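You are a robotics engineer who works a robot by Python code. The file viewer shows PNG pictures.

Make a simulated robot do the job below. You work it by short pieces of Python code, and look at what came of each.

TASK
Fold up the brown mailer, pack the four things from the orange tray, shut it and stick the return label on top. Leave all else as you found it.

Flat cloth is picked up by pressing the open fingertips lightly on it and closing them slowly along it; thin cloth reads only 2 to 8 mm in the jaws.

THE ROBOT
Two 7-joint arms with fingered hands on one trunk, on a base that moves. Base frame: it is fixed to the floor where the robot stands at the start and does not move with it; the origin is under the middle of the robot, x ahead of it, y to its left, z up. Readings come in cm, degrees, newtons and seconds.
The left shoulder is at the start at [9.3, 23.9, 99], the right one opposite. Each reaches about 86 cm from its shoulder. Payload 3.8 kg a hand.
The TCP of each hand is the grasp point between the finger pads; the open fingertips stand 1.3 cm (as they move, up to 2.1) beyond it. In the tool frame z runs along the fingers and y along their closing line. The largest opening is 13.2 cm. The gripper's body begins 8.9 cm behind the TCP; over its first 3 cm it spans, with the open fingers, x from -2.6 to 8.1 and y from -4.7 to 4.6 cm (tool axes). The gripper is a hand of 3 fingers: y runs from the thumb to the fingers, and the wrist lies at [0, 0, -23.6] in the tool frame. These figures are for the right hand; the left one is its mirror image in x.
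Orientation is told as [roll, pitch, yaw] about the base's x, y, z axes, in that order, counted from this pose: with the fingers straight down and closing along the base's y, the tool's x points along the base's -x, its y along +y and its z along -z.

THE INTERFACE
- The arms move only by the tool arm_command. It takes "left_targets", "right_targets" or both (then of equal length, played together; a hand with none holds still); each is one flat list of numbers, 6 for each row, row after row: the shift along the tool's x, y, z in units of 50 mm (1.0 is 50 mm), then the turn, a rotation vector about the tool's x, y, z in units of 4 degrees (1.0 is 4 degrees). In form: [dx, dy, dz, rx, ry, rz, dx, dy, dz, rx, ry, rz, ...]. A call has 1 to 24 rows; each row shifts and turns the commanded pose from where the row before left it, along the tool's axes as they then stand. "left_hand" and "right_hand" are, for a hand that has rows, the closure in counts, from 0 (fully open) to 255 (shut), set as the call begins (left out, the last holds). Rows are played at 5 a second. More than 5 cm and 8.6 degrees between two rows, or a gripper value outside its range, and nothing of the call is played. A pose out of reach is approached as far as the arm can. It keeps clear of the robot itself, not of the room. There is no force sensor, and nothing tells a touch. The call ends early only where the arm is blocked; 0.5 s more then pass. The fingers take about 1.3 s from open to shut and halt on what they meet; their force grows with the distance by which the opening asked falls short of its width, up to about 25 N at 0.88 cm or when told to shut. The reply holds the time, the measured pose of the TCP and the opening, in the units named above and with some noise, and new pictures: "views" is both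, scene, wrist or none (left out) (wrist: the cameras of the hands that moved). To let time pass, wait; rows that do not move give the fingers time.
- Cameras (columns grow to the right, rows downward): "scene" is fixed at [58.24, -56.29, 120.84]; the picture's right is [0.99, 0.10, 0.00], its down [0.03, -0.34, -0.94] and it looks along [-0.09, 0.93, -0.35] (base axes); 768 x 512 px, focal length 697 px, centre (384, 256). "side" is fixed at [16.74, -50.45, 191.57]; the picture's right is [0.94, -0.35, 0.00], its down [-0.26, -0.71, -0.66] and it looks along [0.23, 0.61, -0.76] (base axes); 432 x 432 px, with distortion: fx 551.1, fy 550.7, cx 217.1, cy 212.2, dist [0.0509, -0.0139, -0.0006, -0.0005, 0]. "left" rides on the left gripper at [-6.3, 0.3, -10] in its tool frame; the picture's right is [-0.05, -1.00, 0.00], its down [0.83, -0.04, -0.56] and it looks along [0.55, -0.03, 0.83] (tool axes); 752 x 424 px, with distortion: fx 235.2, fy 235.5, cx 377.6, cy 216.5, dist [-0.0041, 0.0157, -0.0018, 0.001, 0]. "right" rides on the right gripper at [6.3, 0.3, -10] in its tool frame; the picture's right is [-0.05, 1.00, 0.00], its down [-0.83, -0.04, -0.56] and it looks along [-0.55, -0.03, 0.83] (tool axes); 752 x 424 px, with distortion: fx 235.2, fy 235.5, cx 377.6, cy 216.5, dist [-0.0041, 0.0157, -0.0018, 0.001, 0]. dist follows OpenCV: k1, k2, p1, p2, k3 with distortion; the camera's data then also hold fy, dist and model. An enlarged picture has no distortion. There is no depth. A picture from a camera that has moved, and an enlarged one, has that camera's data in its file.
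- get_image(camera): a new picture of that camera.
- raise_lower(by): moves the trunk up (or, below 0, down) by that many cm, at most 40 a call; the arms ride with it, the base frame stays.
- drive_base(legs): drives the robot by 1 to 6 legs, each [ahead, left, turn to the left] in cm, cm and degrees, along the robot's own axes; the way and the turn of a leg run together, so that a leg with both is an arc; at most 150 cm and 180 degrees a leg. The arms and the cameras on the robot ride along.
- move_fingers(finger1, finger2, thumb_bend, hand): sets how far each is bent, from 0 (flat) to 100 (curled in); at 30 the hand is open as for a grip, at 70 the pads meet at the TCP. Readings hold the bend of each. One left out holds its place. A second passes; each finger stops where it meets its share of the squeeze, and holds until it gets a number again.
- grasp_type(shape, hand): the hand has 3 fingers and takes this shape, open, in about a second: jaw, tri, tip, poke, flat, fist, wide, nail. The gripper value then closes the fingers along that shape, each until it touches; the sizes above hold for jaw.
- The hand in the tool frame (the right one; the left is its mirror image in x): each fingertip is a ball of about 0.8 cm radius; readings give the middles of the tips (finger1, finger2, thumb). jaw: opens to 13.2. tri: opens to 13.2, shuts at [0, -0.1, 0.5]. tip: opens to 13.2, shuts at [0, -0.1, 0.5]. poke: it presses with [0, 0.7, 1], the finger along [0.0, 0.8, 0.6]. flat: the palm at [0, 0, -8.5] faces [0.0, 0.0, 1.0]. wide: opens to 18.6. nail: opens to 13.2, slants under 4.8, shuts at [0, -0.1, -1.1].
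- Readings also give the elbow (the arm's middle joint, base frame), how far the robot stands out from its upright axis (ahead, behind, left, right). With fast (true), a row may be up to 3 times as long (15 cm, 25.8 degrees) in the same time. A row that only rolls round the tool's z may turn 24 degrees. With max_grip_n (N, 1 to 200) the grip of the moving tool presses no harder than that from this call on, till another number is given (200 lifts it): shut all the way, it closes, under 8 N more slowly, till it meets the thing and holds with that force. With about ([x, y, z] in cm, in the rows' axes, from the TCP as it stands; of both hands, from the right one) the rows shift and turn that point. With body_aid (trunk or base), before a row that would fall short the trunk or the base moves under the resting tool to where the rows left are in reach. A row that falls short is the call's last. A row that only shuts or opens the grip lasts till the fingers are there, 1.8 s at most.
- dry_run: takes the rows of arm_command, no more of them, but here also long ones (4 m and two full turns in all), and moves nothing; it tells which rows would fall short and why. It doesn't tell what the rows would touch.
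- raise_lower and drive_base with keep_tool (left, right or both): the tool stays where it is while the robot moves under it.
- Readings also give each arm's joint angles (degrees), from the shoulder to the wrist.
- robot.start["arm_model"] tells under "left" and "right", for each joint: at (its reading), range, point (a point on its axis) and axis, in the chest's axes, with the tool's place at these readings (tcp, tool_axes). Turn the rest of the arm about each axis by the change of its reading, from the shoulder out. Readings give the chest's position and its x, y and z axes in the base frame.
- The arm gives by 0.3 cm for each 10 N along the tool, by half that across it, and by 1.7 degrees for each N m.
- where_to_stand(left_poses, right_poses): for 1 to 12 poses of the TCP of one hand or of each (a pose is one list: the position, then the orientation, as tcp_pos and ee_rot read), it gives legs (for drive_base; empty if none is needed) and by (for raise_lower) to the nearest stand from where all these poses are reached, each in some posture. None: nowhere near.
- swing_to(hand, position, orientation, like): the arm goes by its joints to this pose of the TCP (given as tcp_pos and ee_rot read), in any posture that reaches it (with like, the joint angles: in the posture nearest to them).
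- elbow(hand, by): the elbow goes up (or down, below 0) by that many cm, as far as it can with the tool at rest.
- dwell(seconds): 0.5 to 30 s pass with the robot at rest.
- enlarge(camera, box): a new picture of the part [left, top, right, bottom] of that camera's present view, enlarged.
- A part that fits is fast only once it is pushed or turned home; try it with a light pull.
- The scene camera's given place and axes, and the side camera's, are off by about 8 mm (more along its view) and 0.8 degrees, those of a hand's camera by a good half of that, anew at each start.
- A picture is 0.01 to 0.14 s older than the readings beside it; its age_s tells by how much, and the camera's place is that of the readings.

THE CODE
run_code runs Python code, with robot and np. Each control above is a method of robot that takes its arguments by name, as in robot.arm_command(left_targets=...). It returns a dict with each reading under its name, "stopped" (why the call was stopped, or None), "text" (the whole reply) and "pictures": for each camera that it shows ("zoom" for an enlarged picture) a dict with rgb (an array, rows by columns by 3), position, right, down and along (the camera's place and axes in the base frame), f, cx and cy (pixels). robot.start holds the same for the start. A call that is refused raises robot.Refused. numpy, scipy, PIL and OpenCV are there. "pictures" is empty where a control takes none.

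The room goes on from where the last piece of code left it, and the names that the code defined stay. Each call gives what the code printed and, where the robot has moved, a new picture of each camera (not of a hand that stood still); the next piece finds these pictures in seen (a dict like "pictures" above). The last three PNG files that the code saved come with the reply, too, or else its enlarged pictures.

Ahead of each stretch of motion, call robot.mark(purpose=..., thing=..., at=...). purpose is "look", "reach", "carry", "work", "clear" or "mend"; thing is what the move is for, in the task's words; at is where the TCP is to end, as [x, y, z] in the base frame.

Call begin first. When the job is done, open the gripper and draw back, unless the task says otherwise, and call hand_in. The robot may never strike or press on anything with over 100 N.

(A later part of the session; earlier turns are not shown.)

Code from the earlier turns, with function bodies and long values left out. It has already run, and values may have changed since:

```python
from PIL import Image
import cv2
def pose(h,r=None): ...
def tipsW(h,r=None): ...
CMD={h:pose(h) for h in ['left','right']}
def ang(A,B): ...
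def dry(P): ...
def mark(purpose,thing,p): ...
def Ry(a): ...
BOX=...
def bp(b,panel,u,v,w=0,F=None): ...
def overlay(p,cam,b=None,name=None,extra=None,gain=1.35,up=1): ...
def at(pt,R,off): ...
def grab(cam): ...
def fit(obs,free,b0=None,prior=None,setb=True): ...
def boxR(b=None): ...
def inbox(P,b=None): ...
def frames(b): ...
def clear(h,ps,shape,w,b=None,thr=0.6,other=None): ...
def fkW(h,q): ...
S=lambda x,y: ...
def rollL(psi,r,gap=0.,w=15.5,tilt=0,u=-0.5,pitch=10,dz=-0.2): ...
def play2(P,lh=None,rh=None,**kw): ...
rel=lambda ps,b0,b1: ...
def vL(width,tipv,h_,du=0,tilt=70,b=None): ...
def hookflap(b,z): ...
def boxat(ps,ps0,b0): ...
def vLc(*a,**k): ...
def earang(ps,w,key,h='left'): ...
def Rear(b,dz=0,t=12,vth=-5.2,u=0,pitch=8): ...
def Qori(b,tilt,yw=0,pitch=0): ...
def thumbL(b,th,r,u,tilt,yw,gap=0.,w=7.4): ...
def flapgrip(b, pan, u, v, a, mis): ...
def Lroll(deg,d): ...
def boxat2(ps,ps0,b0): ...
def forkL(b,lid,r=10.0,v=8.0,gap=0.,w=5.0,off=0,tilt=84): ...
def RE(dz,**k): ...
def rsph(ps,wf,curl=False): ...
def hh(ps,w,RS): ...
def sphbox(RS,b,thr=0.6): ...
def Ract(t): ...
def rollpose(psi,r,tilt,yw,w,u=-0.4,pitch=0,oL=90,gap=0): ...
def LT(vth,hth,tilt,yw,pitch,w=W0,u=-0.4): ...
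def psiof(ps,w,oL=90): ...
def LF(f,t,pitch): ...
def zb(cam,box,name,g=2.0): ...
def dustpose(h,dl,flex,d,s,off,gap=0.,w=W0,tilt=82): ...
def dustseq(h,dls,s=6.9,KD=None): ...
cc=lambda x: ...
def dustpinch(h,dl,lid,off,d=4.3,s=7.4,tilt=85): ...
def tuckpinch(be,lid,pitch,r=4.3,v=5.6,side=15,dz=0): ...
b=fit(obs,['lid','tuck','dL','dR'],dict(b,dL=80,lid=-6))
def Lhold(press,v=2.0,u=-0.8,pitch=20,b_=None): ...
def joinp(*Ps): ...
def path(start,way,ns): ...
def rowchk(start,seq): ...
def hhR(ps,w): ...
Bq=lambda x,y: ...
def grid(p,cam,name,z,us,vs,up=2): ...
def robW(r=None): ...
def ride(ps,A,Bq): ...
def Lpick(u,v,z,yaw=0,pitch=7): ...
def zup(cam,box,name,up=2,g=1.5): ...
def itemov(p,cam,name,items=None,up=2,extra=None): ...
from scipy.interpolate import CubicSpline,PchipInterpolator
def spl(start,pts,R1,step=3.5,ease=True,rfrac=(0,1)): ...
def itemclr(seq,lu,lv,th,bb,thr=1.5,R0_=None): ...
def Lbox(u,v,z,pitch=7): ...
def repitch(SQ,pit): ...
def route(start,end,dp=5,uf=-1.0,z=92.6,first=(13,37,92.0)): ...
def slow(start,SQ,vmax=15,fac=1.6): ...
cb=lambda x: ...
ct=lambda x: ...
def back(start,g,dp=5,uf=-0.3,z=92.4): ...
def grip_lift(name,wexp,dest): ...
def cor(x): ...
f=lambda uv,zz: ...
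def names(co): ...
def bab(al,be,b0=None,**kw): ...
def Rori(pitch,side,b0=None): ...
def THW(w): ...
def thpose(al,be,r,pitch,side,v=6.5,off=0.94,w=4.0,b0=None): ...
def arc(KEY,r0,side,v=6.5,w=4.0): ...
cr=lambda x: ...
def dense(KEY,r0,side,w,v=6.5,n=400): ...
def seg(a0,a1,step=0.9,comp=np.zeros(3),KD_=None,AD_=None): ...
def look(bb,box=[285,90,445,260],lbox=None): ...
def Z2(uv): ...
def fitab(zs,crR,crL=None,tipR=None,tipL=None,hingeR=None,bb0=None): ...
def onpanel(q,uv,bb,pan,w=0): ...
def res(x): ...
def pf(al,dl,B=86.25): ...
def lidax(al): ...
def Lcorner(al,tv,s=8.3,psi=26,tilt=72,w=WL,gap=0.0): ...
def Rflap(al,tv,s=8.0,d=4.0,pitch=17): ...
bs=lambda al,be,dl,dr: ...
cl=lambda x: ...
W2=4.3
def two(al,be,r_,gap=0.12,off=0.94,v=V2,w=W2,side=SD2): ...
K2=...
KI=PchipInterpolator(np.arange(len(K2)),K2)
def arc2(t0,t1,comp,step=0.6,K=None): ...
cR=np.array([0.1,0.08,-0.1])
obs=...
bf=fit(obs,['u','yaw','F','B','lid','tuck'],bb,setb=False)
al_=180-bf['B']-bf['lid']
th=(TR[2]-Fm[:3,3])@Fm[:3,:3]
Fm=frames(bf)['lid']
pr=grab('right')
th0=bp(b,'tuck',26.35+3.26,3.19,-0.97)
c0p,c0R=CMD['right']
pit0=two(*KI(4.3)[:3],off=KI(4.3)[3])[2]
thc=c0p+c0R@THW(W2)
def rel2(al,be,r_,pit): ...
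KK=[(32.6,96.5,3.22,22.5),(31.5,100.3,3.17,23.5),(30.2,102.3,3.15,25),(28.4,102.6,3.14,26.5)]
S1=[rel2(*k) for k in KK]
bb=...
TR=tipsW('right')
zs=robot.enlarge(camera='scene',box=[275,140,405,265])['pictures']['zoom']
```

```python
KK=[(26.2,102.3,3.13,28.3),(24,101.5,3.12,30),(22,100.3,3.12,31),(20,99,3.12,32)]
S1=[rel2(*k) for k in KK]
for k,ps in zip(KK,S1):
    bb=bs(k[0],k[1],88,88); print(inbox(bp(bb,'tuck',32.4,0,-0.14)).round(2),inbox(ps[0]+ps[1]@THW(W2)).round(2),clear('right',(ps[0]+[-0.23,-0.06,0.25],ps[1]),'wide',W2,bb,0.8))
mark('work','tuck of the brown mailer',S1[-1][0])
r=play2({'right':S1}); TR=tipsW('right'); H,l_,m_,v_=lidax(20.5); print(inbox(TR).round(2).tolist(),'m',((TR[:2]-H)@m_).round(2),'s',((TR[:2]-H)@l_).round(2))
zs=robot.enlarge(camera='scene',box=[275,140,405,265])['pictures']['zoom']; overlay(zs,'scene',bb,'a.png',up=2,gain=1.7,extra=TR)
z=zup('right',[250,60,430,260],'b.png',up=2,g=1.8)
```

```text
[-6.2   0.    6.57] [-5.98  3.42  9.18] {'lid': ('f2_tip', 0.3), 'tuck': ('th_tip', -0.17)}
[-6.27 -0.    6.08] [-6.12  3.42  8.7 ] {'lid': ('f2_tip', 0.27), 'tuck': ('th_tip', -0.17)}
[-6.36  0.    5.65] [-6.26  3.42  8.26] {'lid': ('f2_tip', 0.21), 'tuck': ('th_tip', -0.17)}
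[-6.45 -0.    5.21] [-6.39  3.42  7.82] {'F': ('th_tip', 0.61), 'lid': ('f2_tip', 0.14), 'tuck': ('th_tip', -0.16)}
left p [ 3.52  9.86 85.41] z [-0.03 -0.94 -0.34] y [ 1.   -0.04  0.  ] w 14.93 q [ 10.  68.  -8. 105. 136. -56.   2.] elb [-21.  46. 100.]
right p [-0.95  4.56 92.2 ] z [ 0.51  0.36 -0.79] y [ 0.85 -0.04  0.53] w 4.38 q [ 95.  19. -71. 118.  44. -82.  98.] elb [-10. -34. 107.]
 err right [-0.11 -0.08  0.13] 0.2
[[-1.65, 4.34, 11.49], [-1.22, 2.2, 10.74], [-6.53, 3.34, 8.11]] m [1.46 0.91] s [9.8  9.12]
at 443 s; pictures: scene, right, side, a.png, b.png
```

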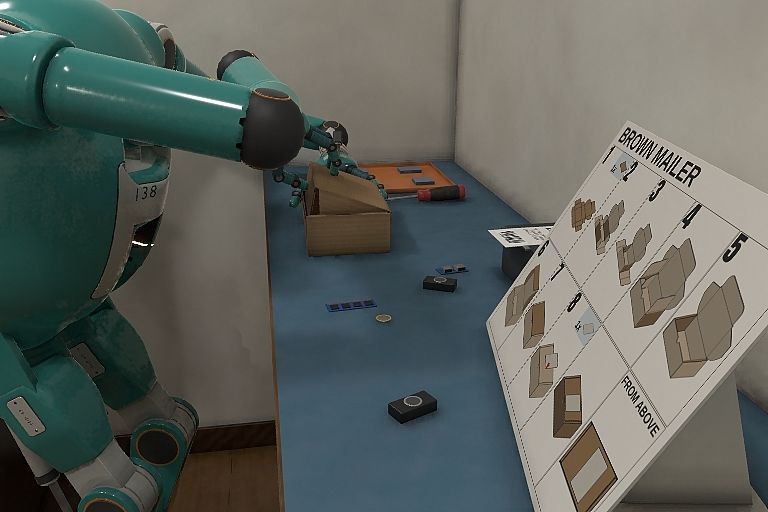

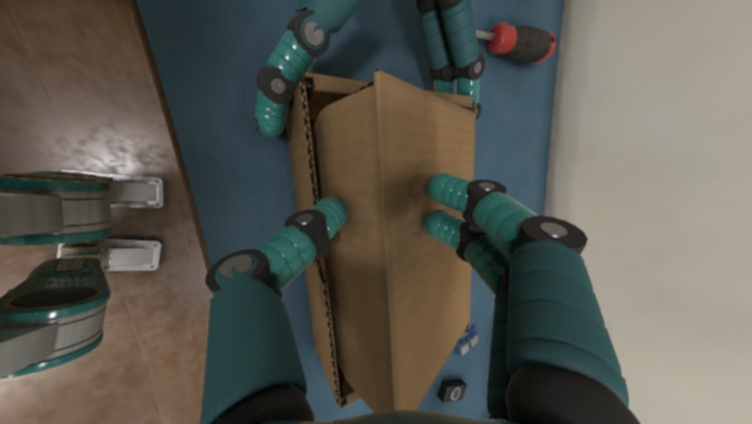

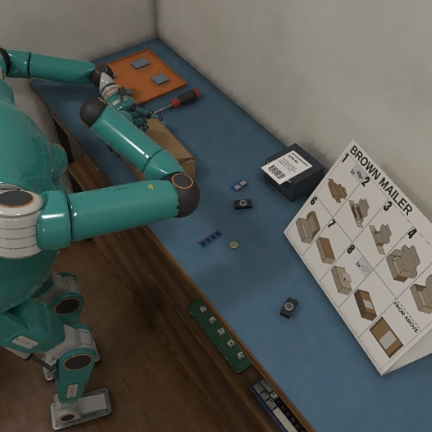

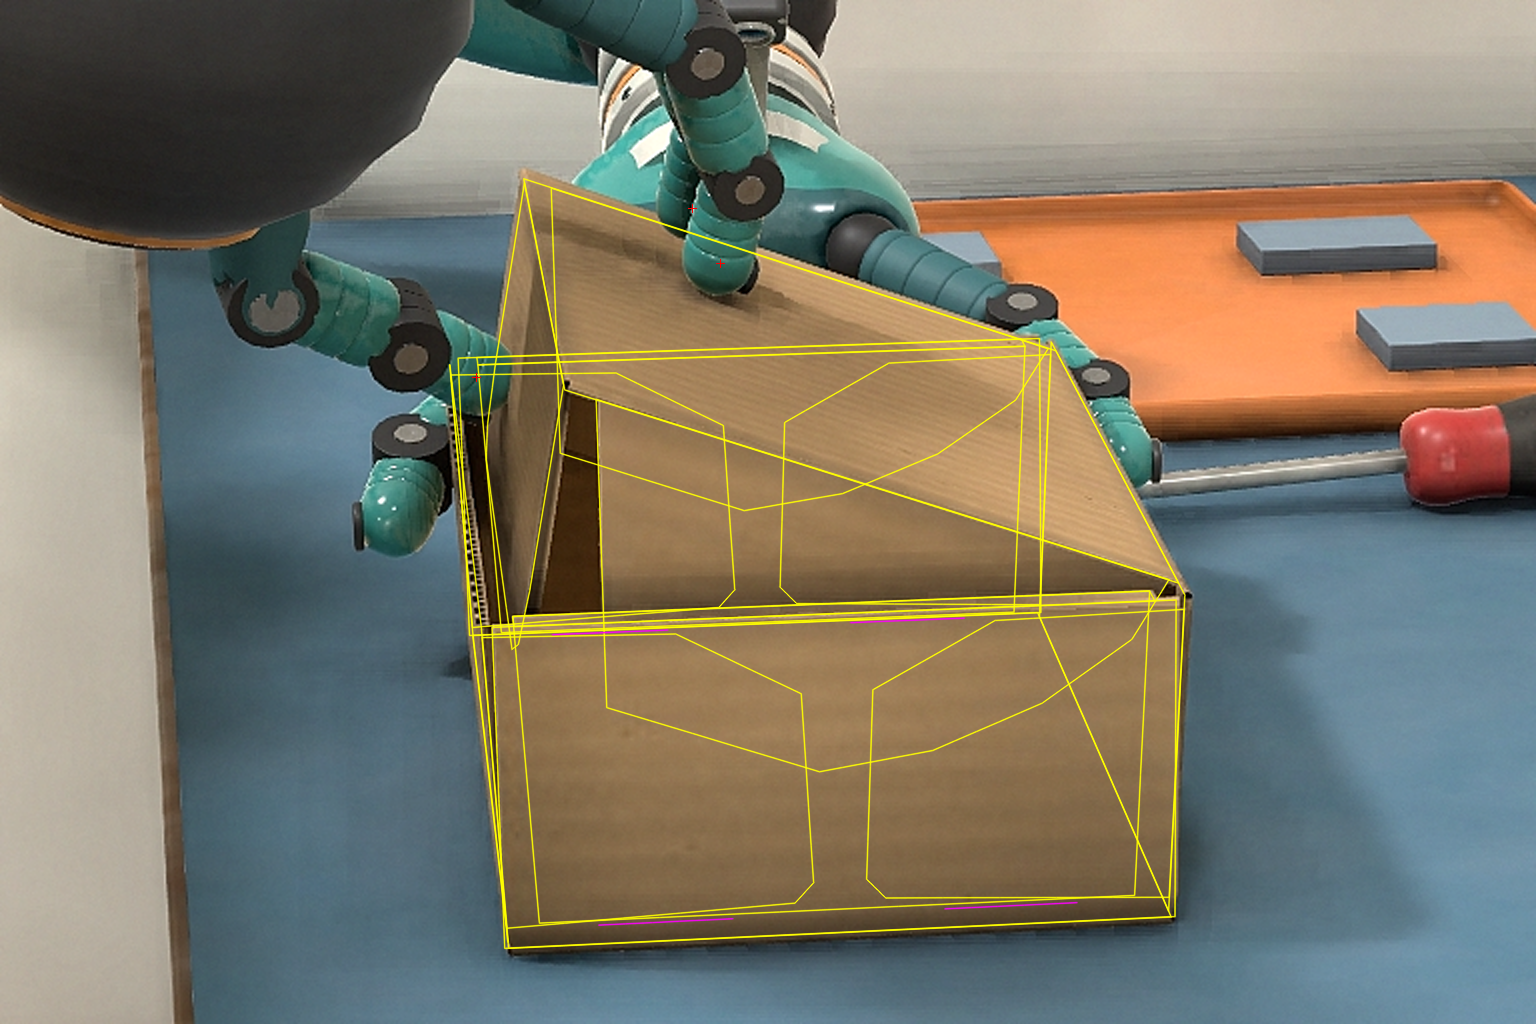

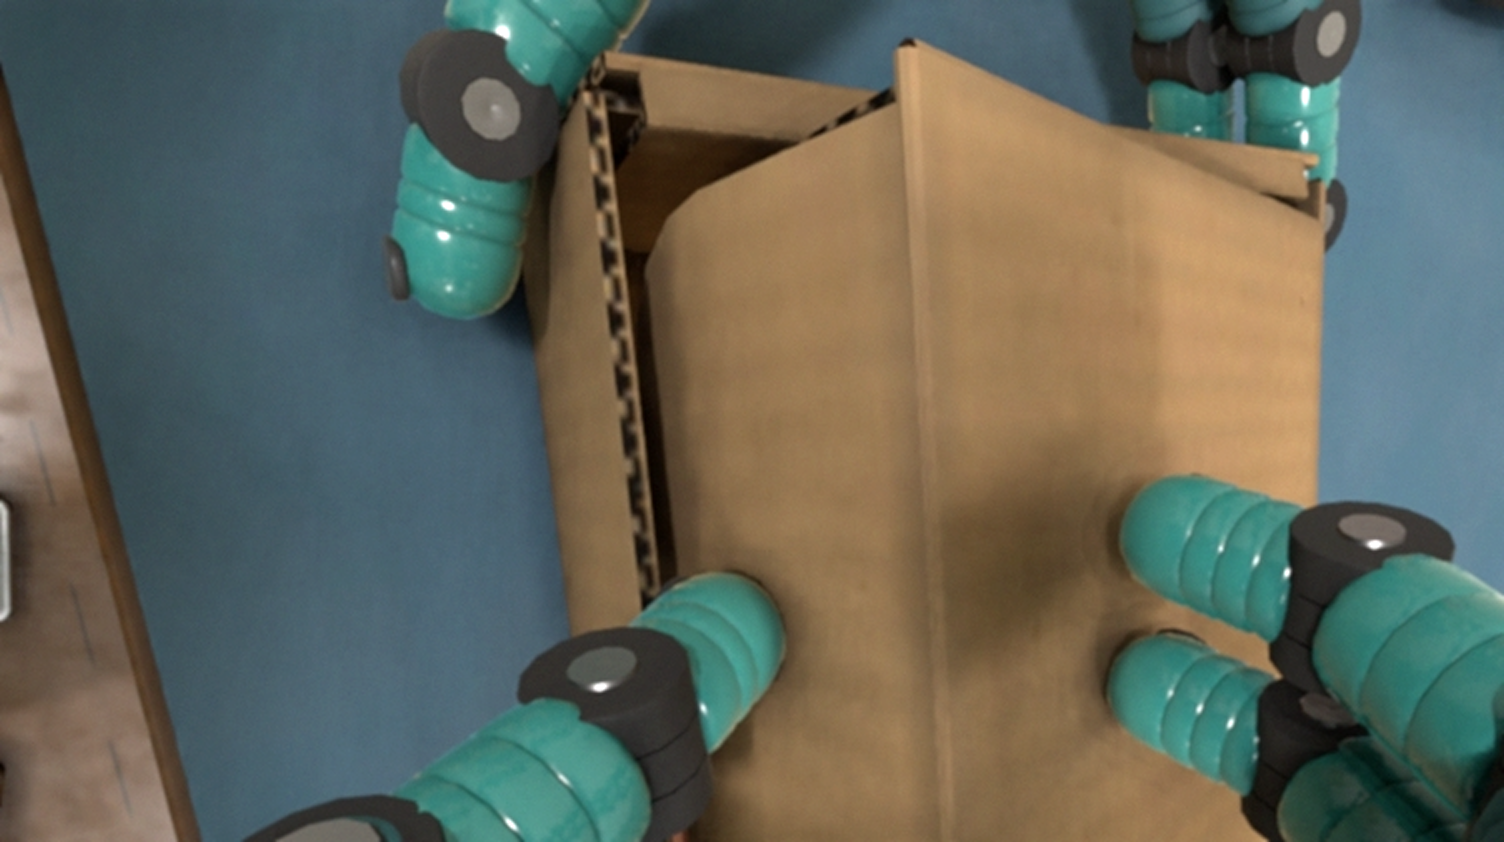

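```python
F2=np.array([-1.2,W2/2+0.8,THW(W2)[2]])
def press(al,s_,pit,side,mo=0.9,v=2.2):
    H,l_,m_,v_=lidax(al); return at(H+s_*l_+mo*m_+v*v_,Rori(pit,side),F2)
p_,R_=CMD['right']; cP=p_+R_@F2-(press(20.5,9.12,32,22)[0]+press(20.5,9.12,32,22)[1]@F2); print(cP, ang(R_,Rori(32,22)))
KK=[(19.5,9.1,28.5,21),(17.5,9.05,24,19.5),(15,9.0,19.5,18),(12.3,8.9,15.5,16),(9.5,8.8,11.5,14),(6.7,8.7,8,12),(4,8.6,4.5,10),(1.5,8.55,1.5,8),(-0.3,8.5,-0.5,7)]
S1=[(press(*k)[0]+cP,press(*k)[1]) for k in KK]
for k,ps in zip(KK,S1):
    ps=press(*k); bb=bs(k[0],float(np.interp(k[0],[0,10,20],[81,89,95.5])),88,88); print(k[0],inbox(ps[0]+ps[1]@THW(W2)).round(2),clear('right',ps,'wide',W2,bb,0.8,('left',*pose('left'),'wide',15)))
print(rowchk(CMD['right'],S1)); r=dry({'right':S1}); assert 'every row is in reach' in r['text']
mark('work','lid of the brown mailer',S1[-1][0])
r=play2({'right':S1}); TR=tipsW('right'); print(inbox(TR).round(2).tolist())
bb=bs(0,82,88,88)
zs=robot.enlarge(camera='scene',box=[275,140,405,265])['pictures']['zoom']; overlay(zs,'scene',bb,'a.png',up=2,gain=1.7,extra=TR)
z=zup('right',[230,40,520,330],'b.png',up=2,g=1.8)
zl=zup('left',[100,0,660,300],'c.png',up=2,g=1.8)
```

```text
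[ 0.15  0.07 -0.11] 0.36670834095696125
19.5 [-6.74  3.32  8.09] {'F': ('th_tip', 0.59), 'lid': ('f2_tip', -0.04), 'tuck': ('th_tip', -0.24)}
17.5 [-6.99  3.33  8.2 ] {'F': ('th_tip', 0.66), 'lid': ('f2_tip', -0.04), 'tuck': ('th_tip', 0.03)}
15 [-7.23  3.34  8.24] {'F': ('th_tip', 0.69), 'lid': ('f2_tip', -0.04), 'tuck': ('th_tip', 0.27)}
12.3 [-7.36  3.35  8.18] {'F': ('th_tip', 0.65), 'lid': ('f2_tip', -0.04), 'tuck': ('th_tip', 0.4)}
9.5 [-7.46  3.36  8.12] {'F': ('th_tip', 0.6), 'lid': ('f2_tip', -0.04), 'tuck': ('th_tip', 0.5)}
6.7 [-7.5   3.37  8.01] {'F': ('th_tip', 0.51), 'lid': ('f2_tip', -0.04), 'tuck': ('th_tip', 0.55)}
4 [-7.5   3.38  7.93] {'F': ('th_tip', 0.42), 'lid': ('f2_tip', -0.04), 'tuck': ('th_tip', 0.59)}
1.5 [-7.51  3.39  7.83] {'F': ('th_tip', 0.32), 'lid': ('f2_tip', -0.04), 'tuck': ('th_tip', 0.74)}
-0.3 [-7.49  3.39  7.75] {'F': ('th_tip', 0.23), 'lid': ('f2_tip', -0.04)}
(np.float64(0.3), np.float64(4.7))
every row is in reach
right fingertips at the last pose, as now bent (base frame): [[38.1, 66.9, 90.0], [38.6, 64.6, 89.7], [32.5, 64.4, 90.0]]
left p [ 3.51  9.81 85.37] z [-0.03 -0.94 -0.34] y [ 1.   -0.04  0.  ] w 14.92 q [ 10.  68.  -8. 105. 136. -56.   2.] elb [-21.  46. 100.]
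right p [-1.01  4.83 90.39] z [-0.    0.12 -0.99] y [ 1.   -0.03 -0.01] w 4.29 q [101.   7. -63.  84.  79. -94.  82.] elb [ -9. -26. 109.]
 err right [ 0.04 -0.02  0.04] 0.2
[[-1.33, 4.56, 7.77], [-1.43, 2.24, 7.55], [-7.29, 3.41, 7.79]]
at 445 s; pictures: scene, right, side, a.png, b.png, c.png
```

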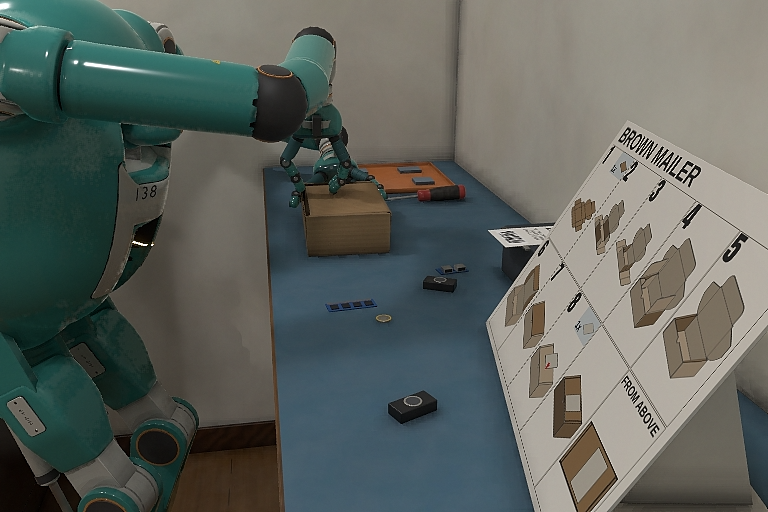

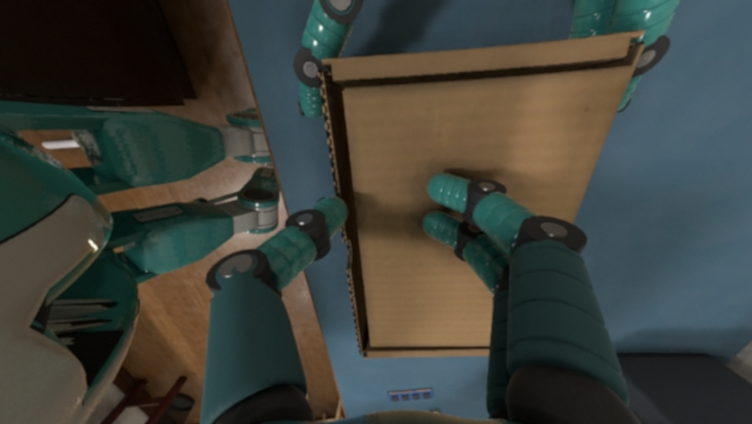

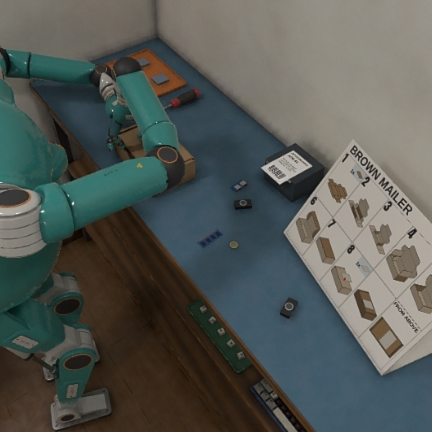

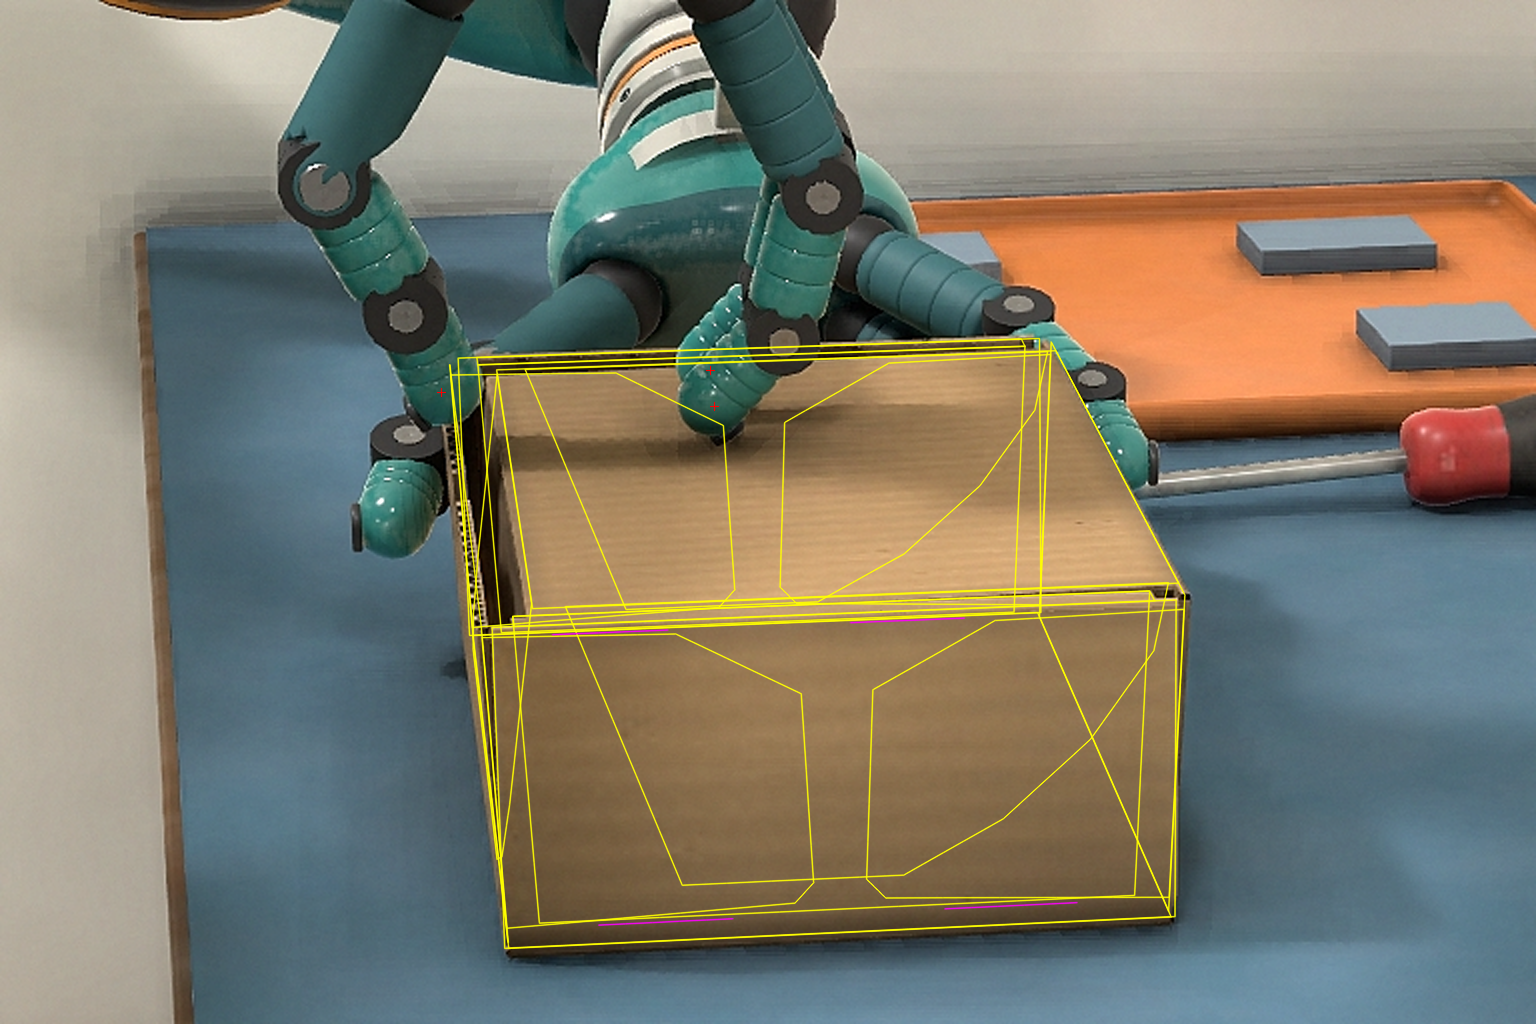

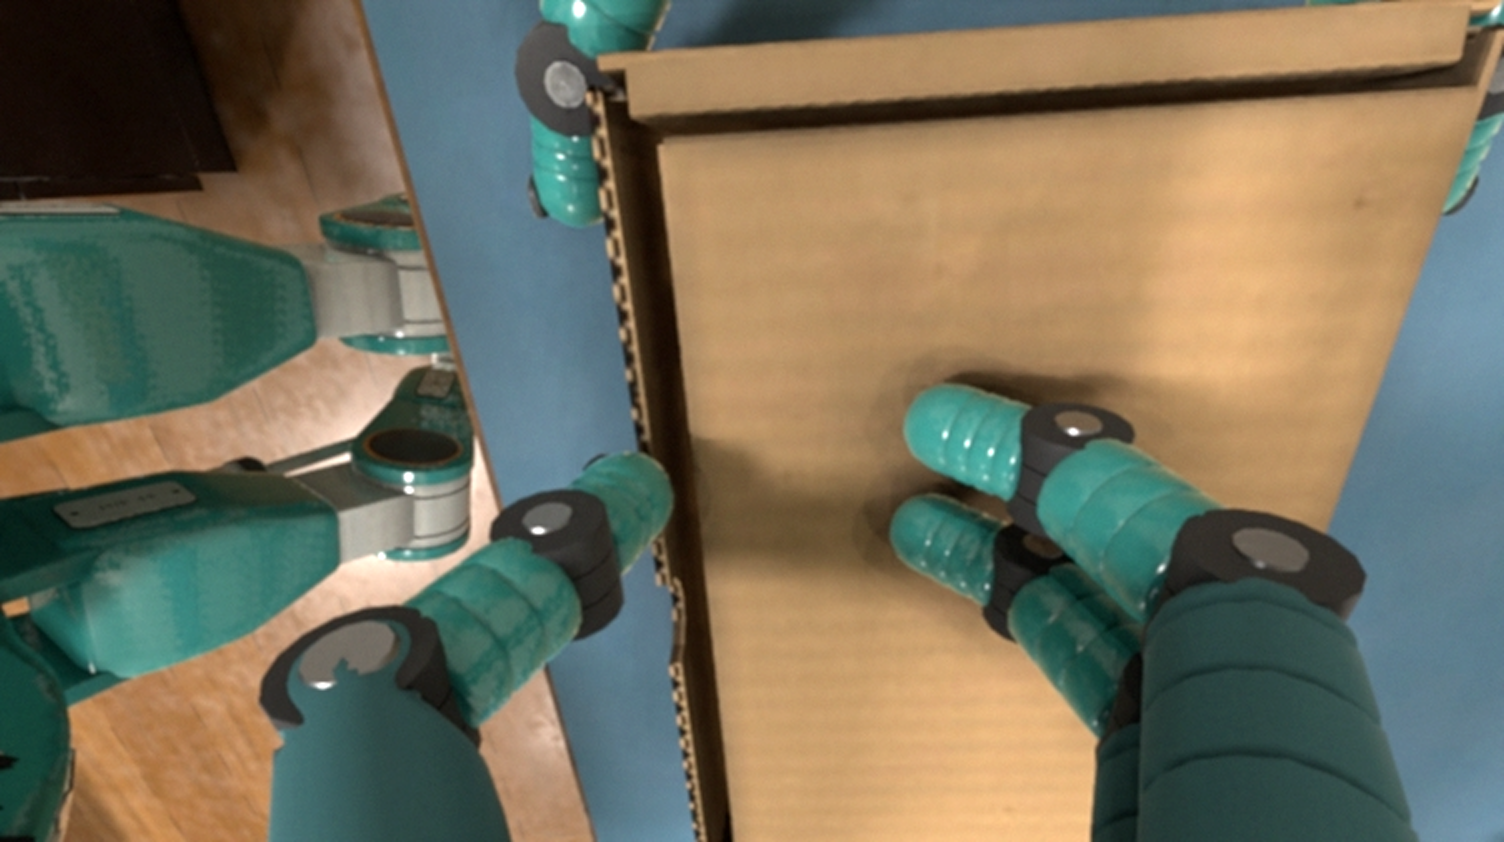

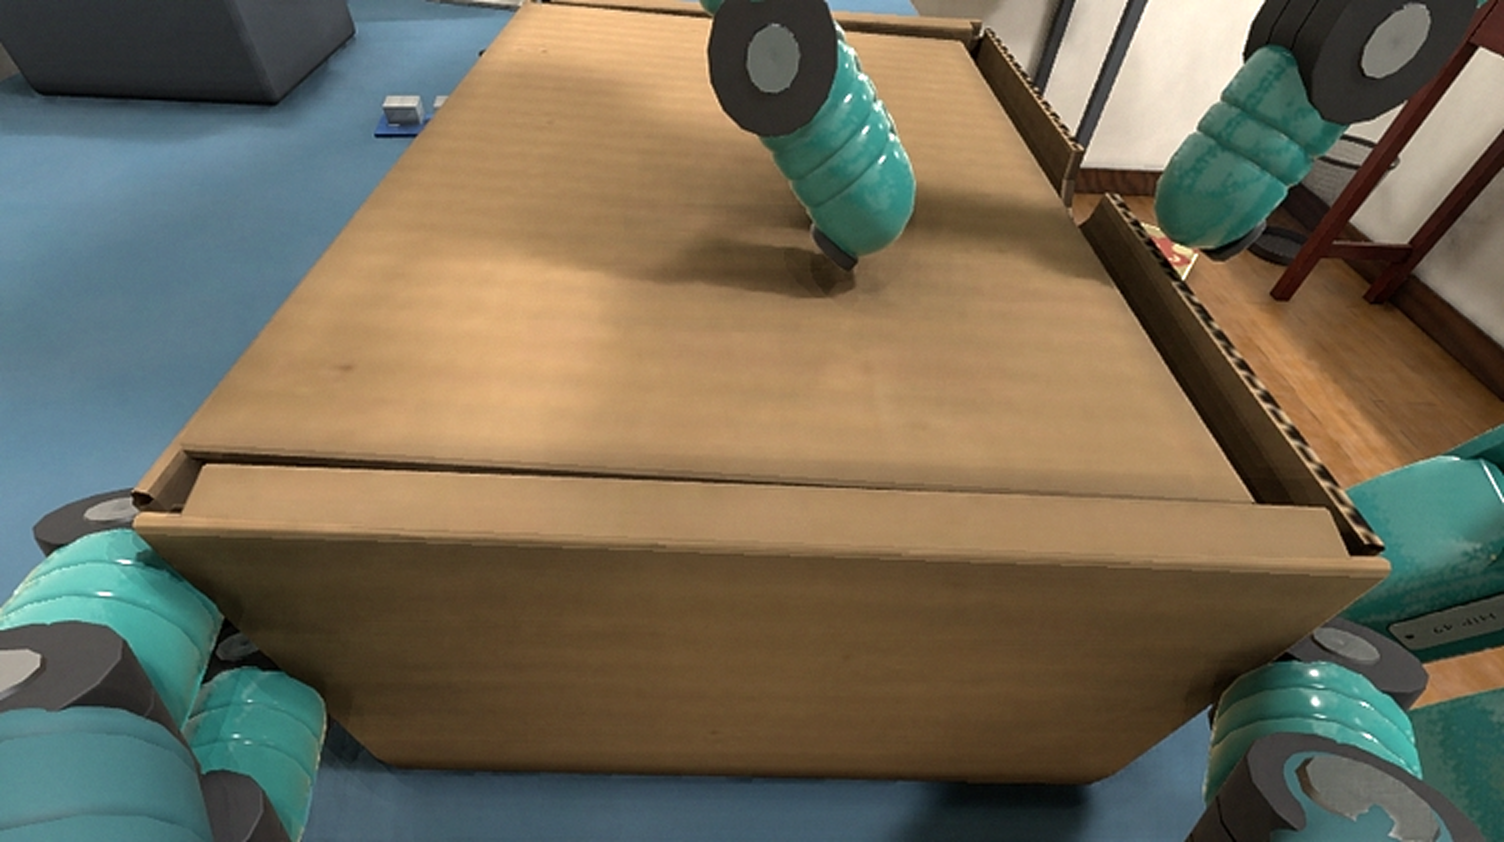

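```python
p_,R_=CMD['right']
S1=[(p_+[0,0,0.6],R_),(p_+[0,-0.2,1.8],R_),(p_+[0,-1.0,3.6],R_)]
mark('clear','lid of the brown mailer',S1[-1][0])
r=play2({'right':S1},quiet=True)
zs=robot.enlarge(camera='scene',box=[275,140,405,265])['pictures']['zoom']; overlay(zs,'scene',bb,'a.png',up=2,gain=1.7)
zl=zup('left',[100,0,660,300],'b.png',up=2,g=1.8)
zd=zup('side',[245,130,345,215],'c.png',up=3,g=1.4)
```

```text
at 446 s; pictures: scene, right, side, a.png, b.png, c.png
```

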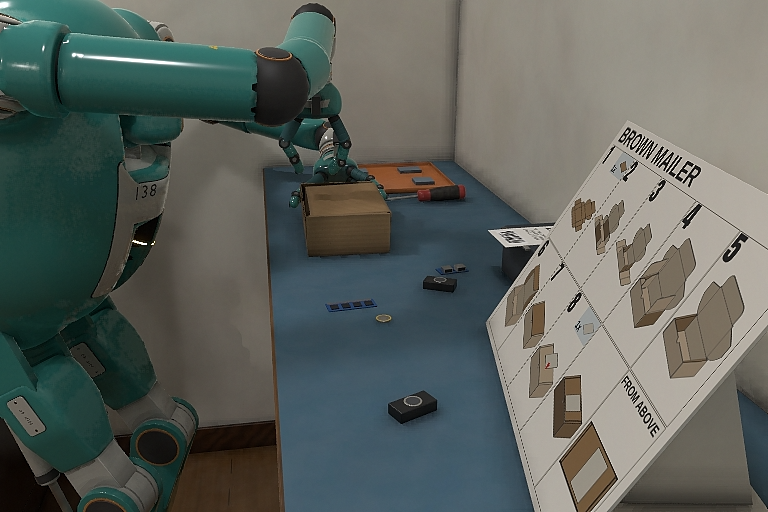

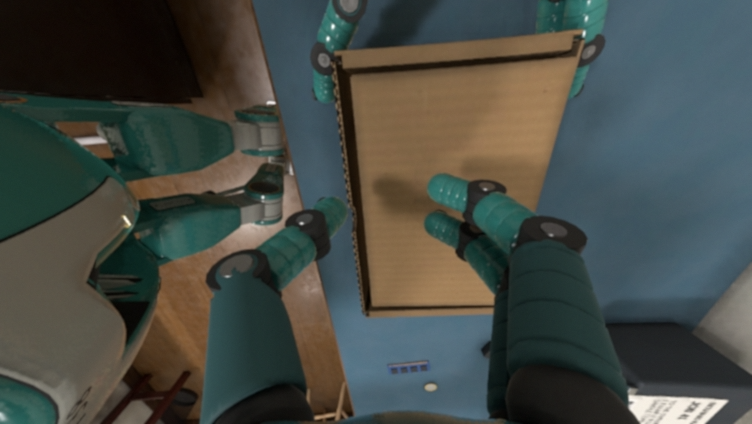

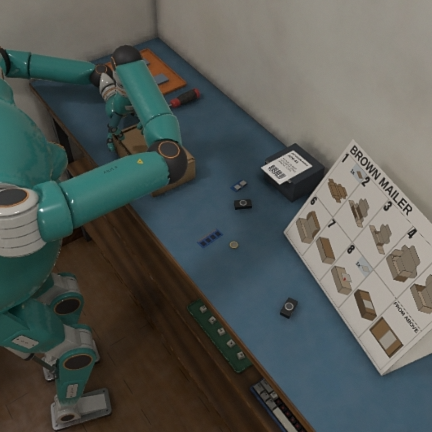

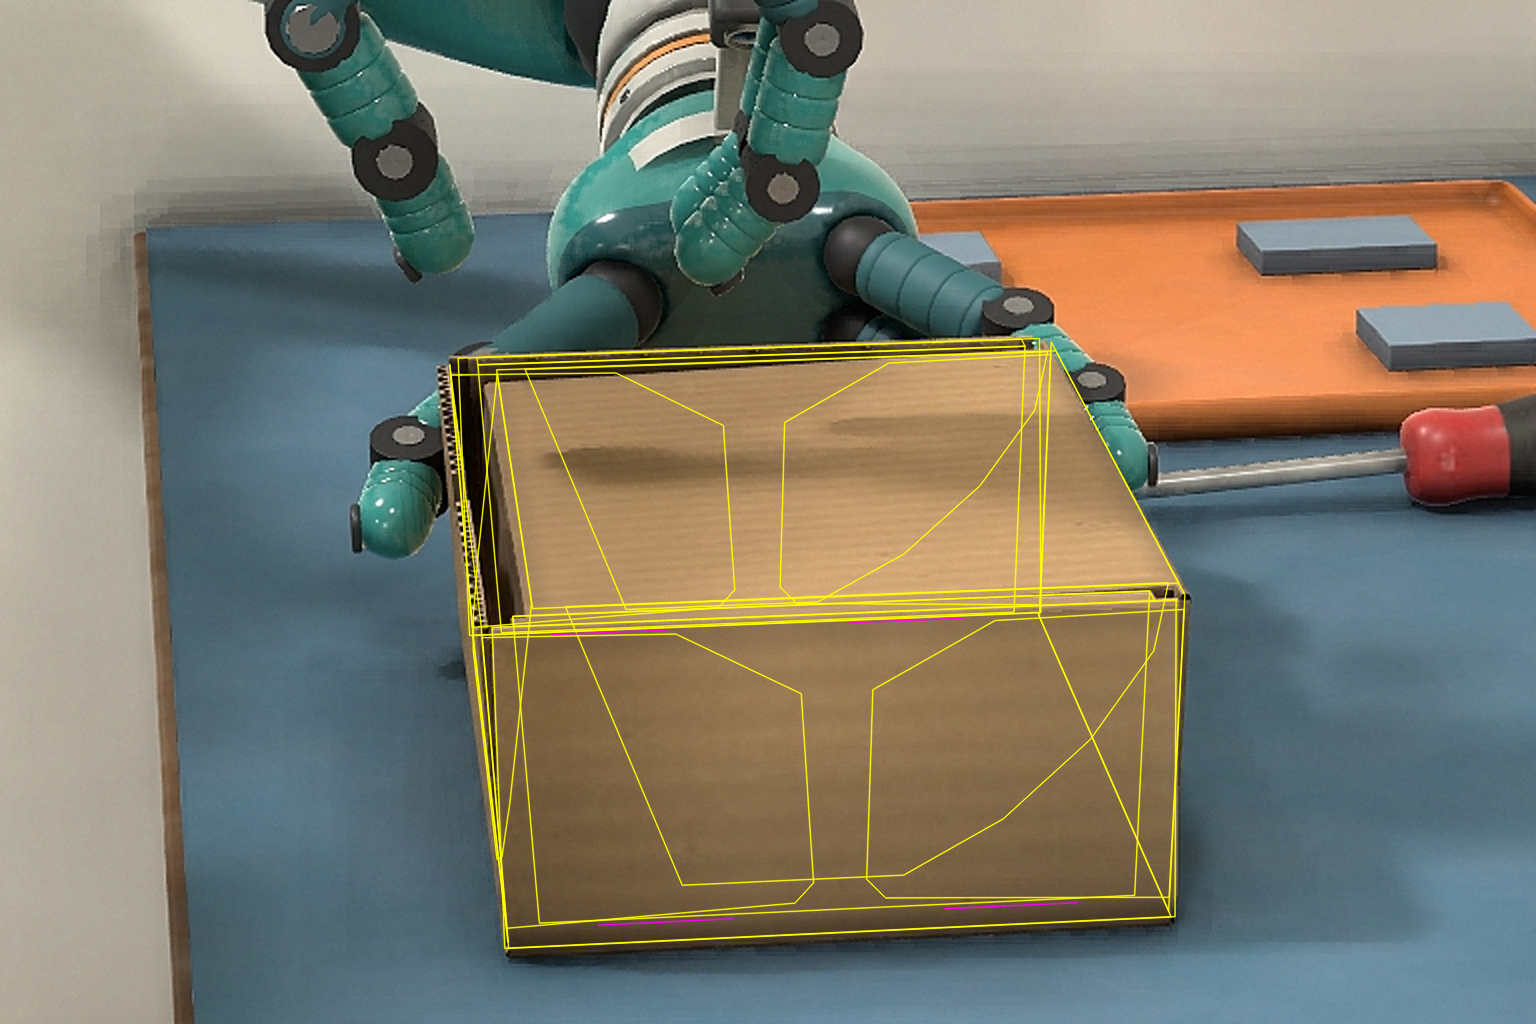

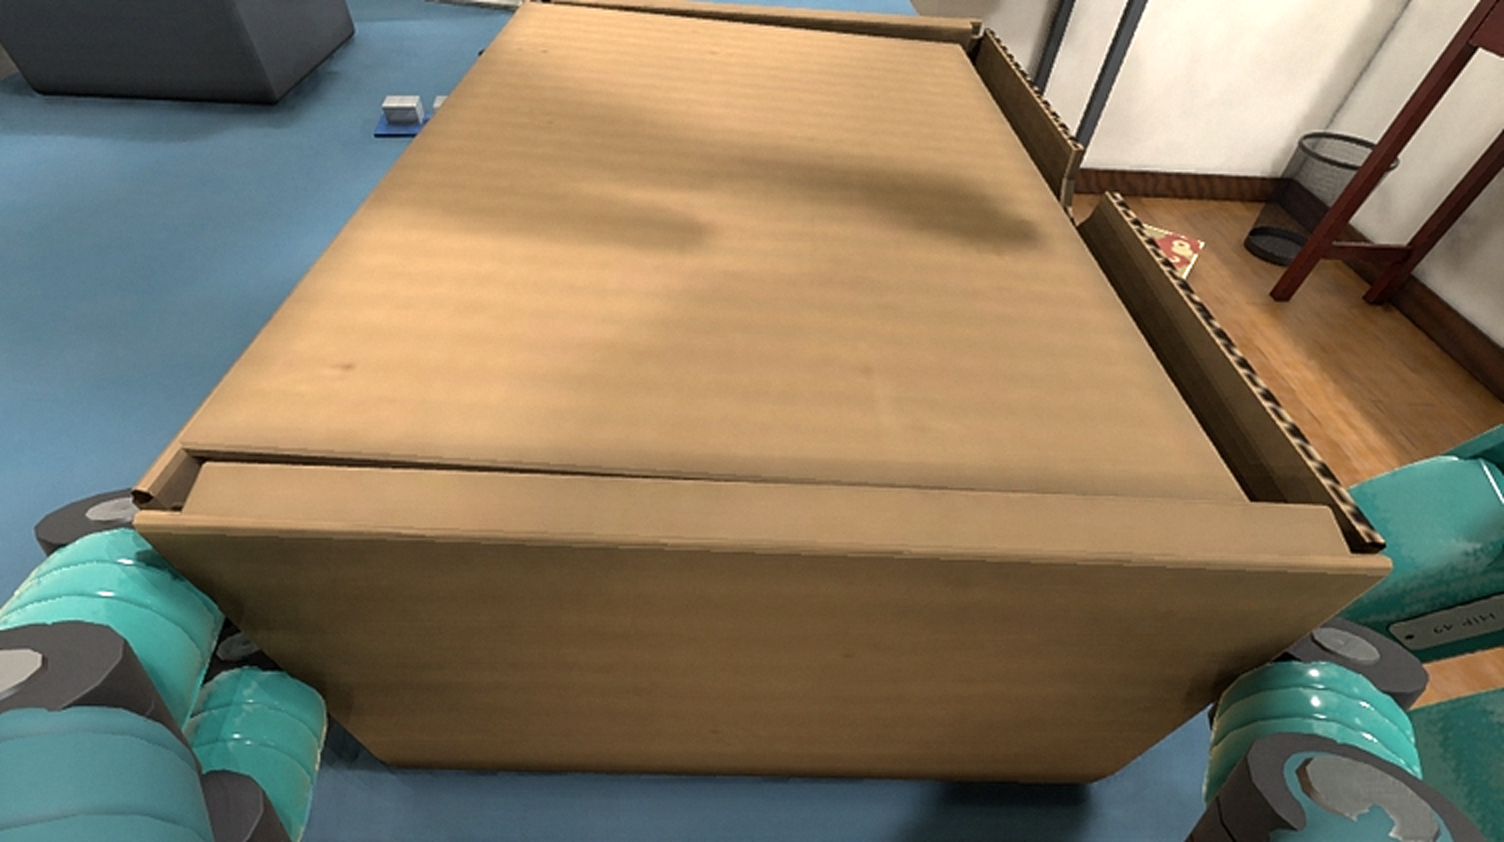

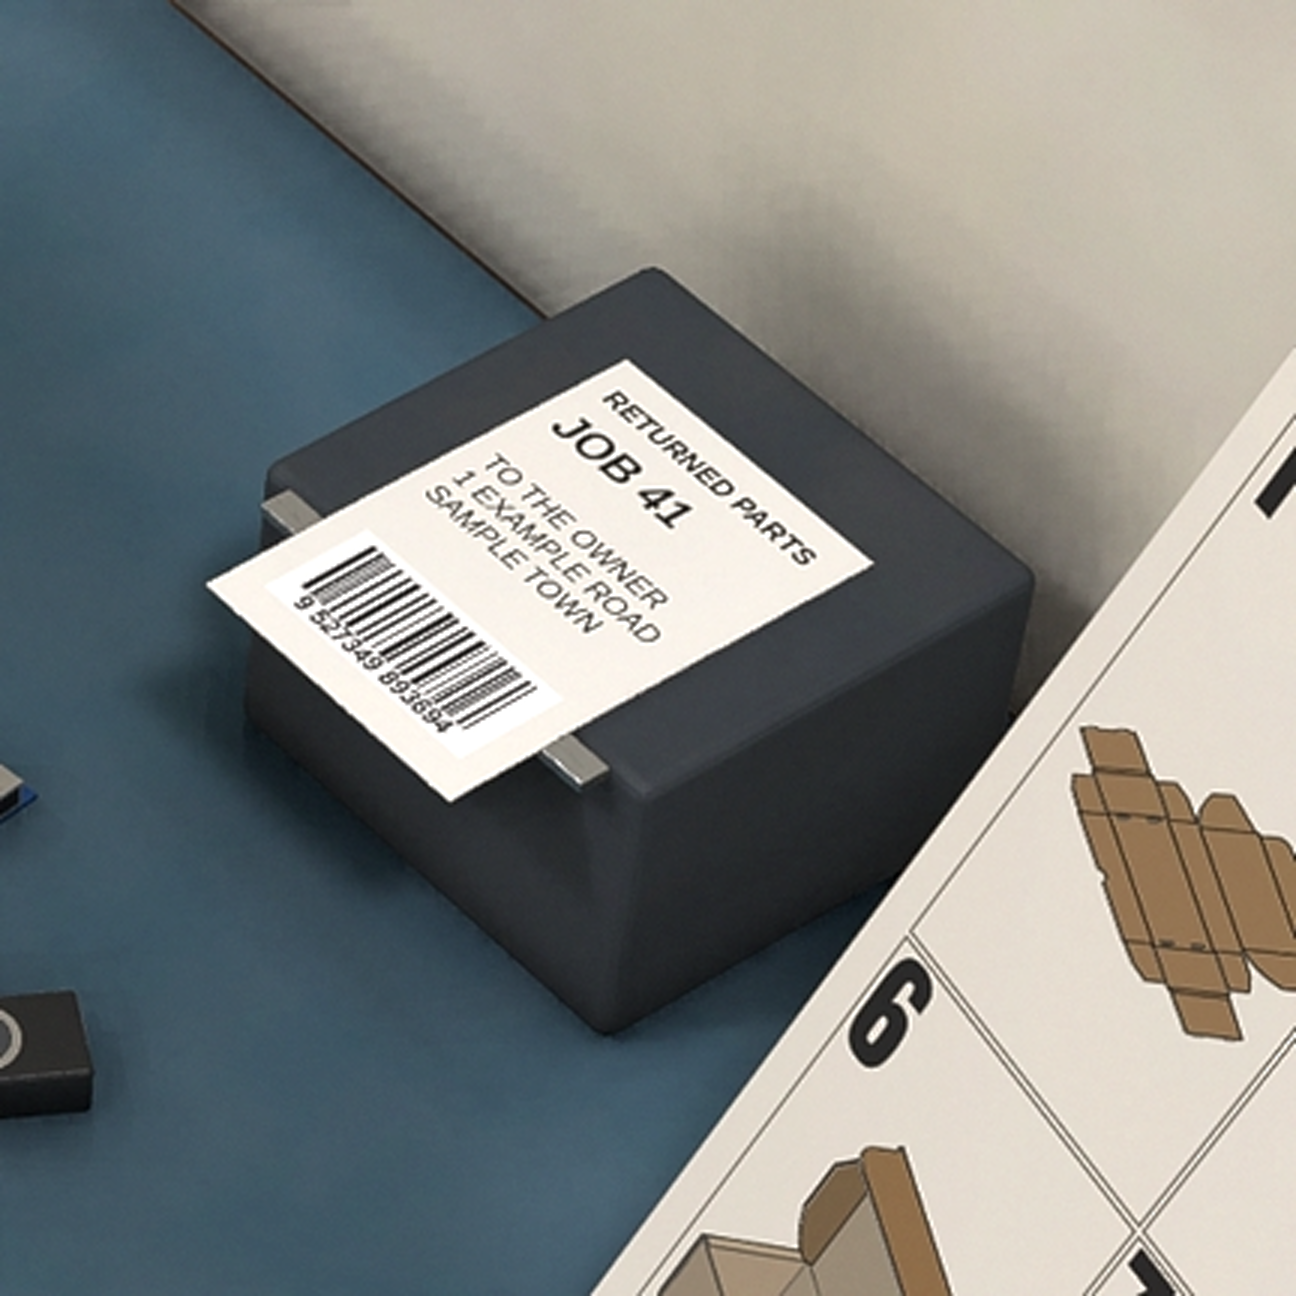

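```python
zs2=zup('scene',[475,205,565,290],'a.png',up=2,g=1.7)
zc=zup('scene',[520,290,680,512],'b.png',up=2,g=1.4)
zc2=zup('side',[320,245,420,370],'c.png',up=3,g=1.2)
```

```text
at 446 s; pictures: a.png, b.png, c.png
```

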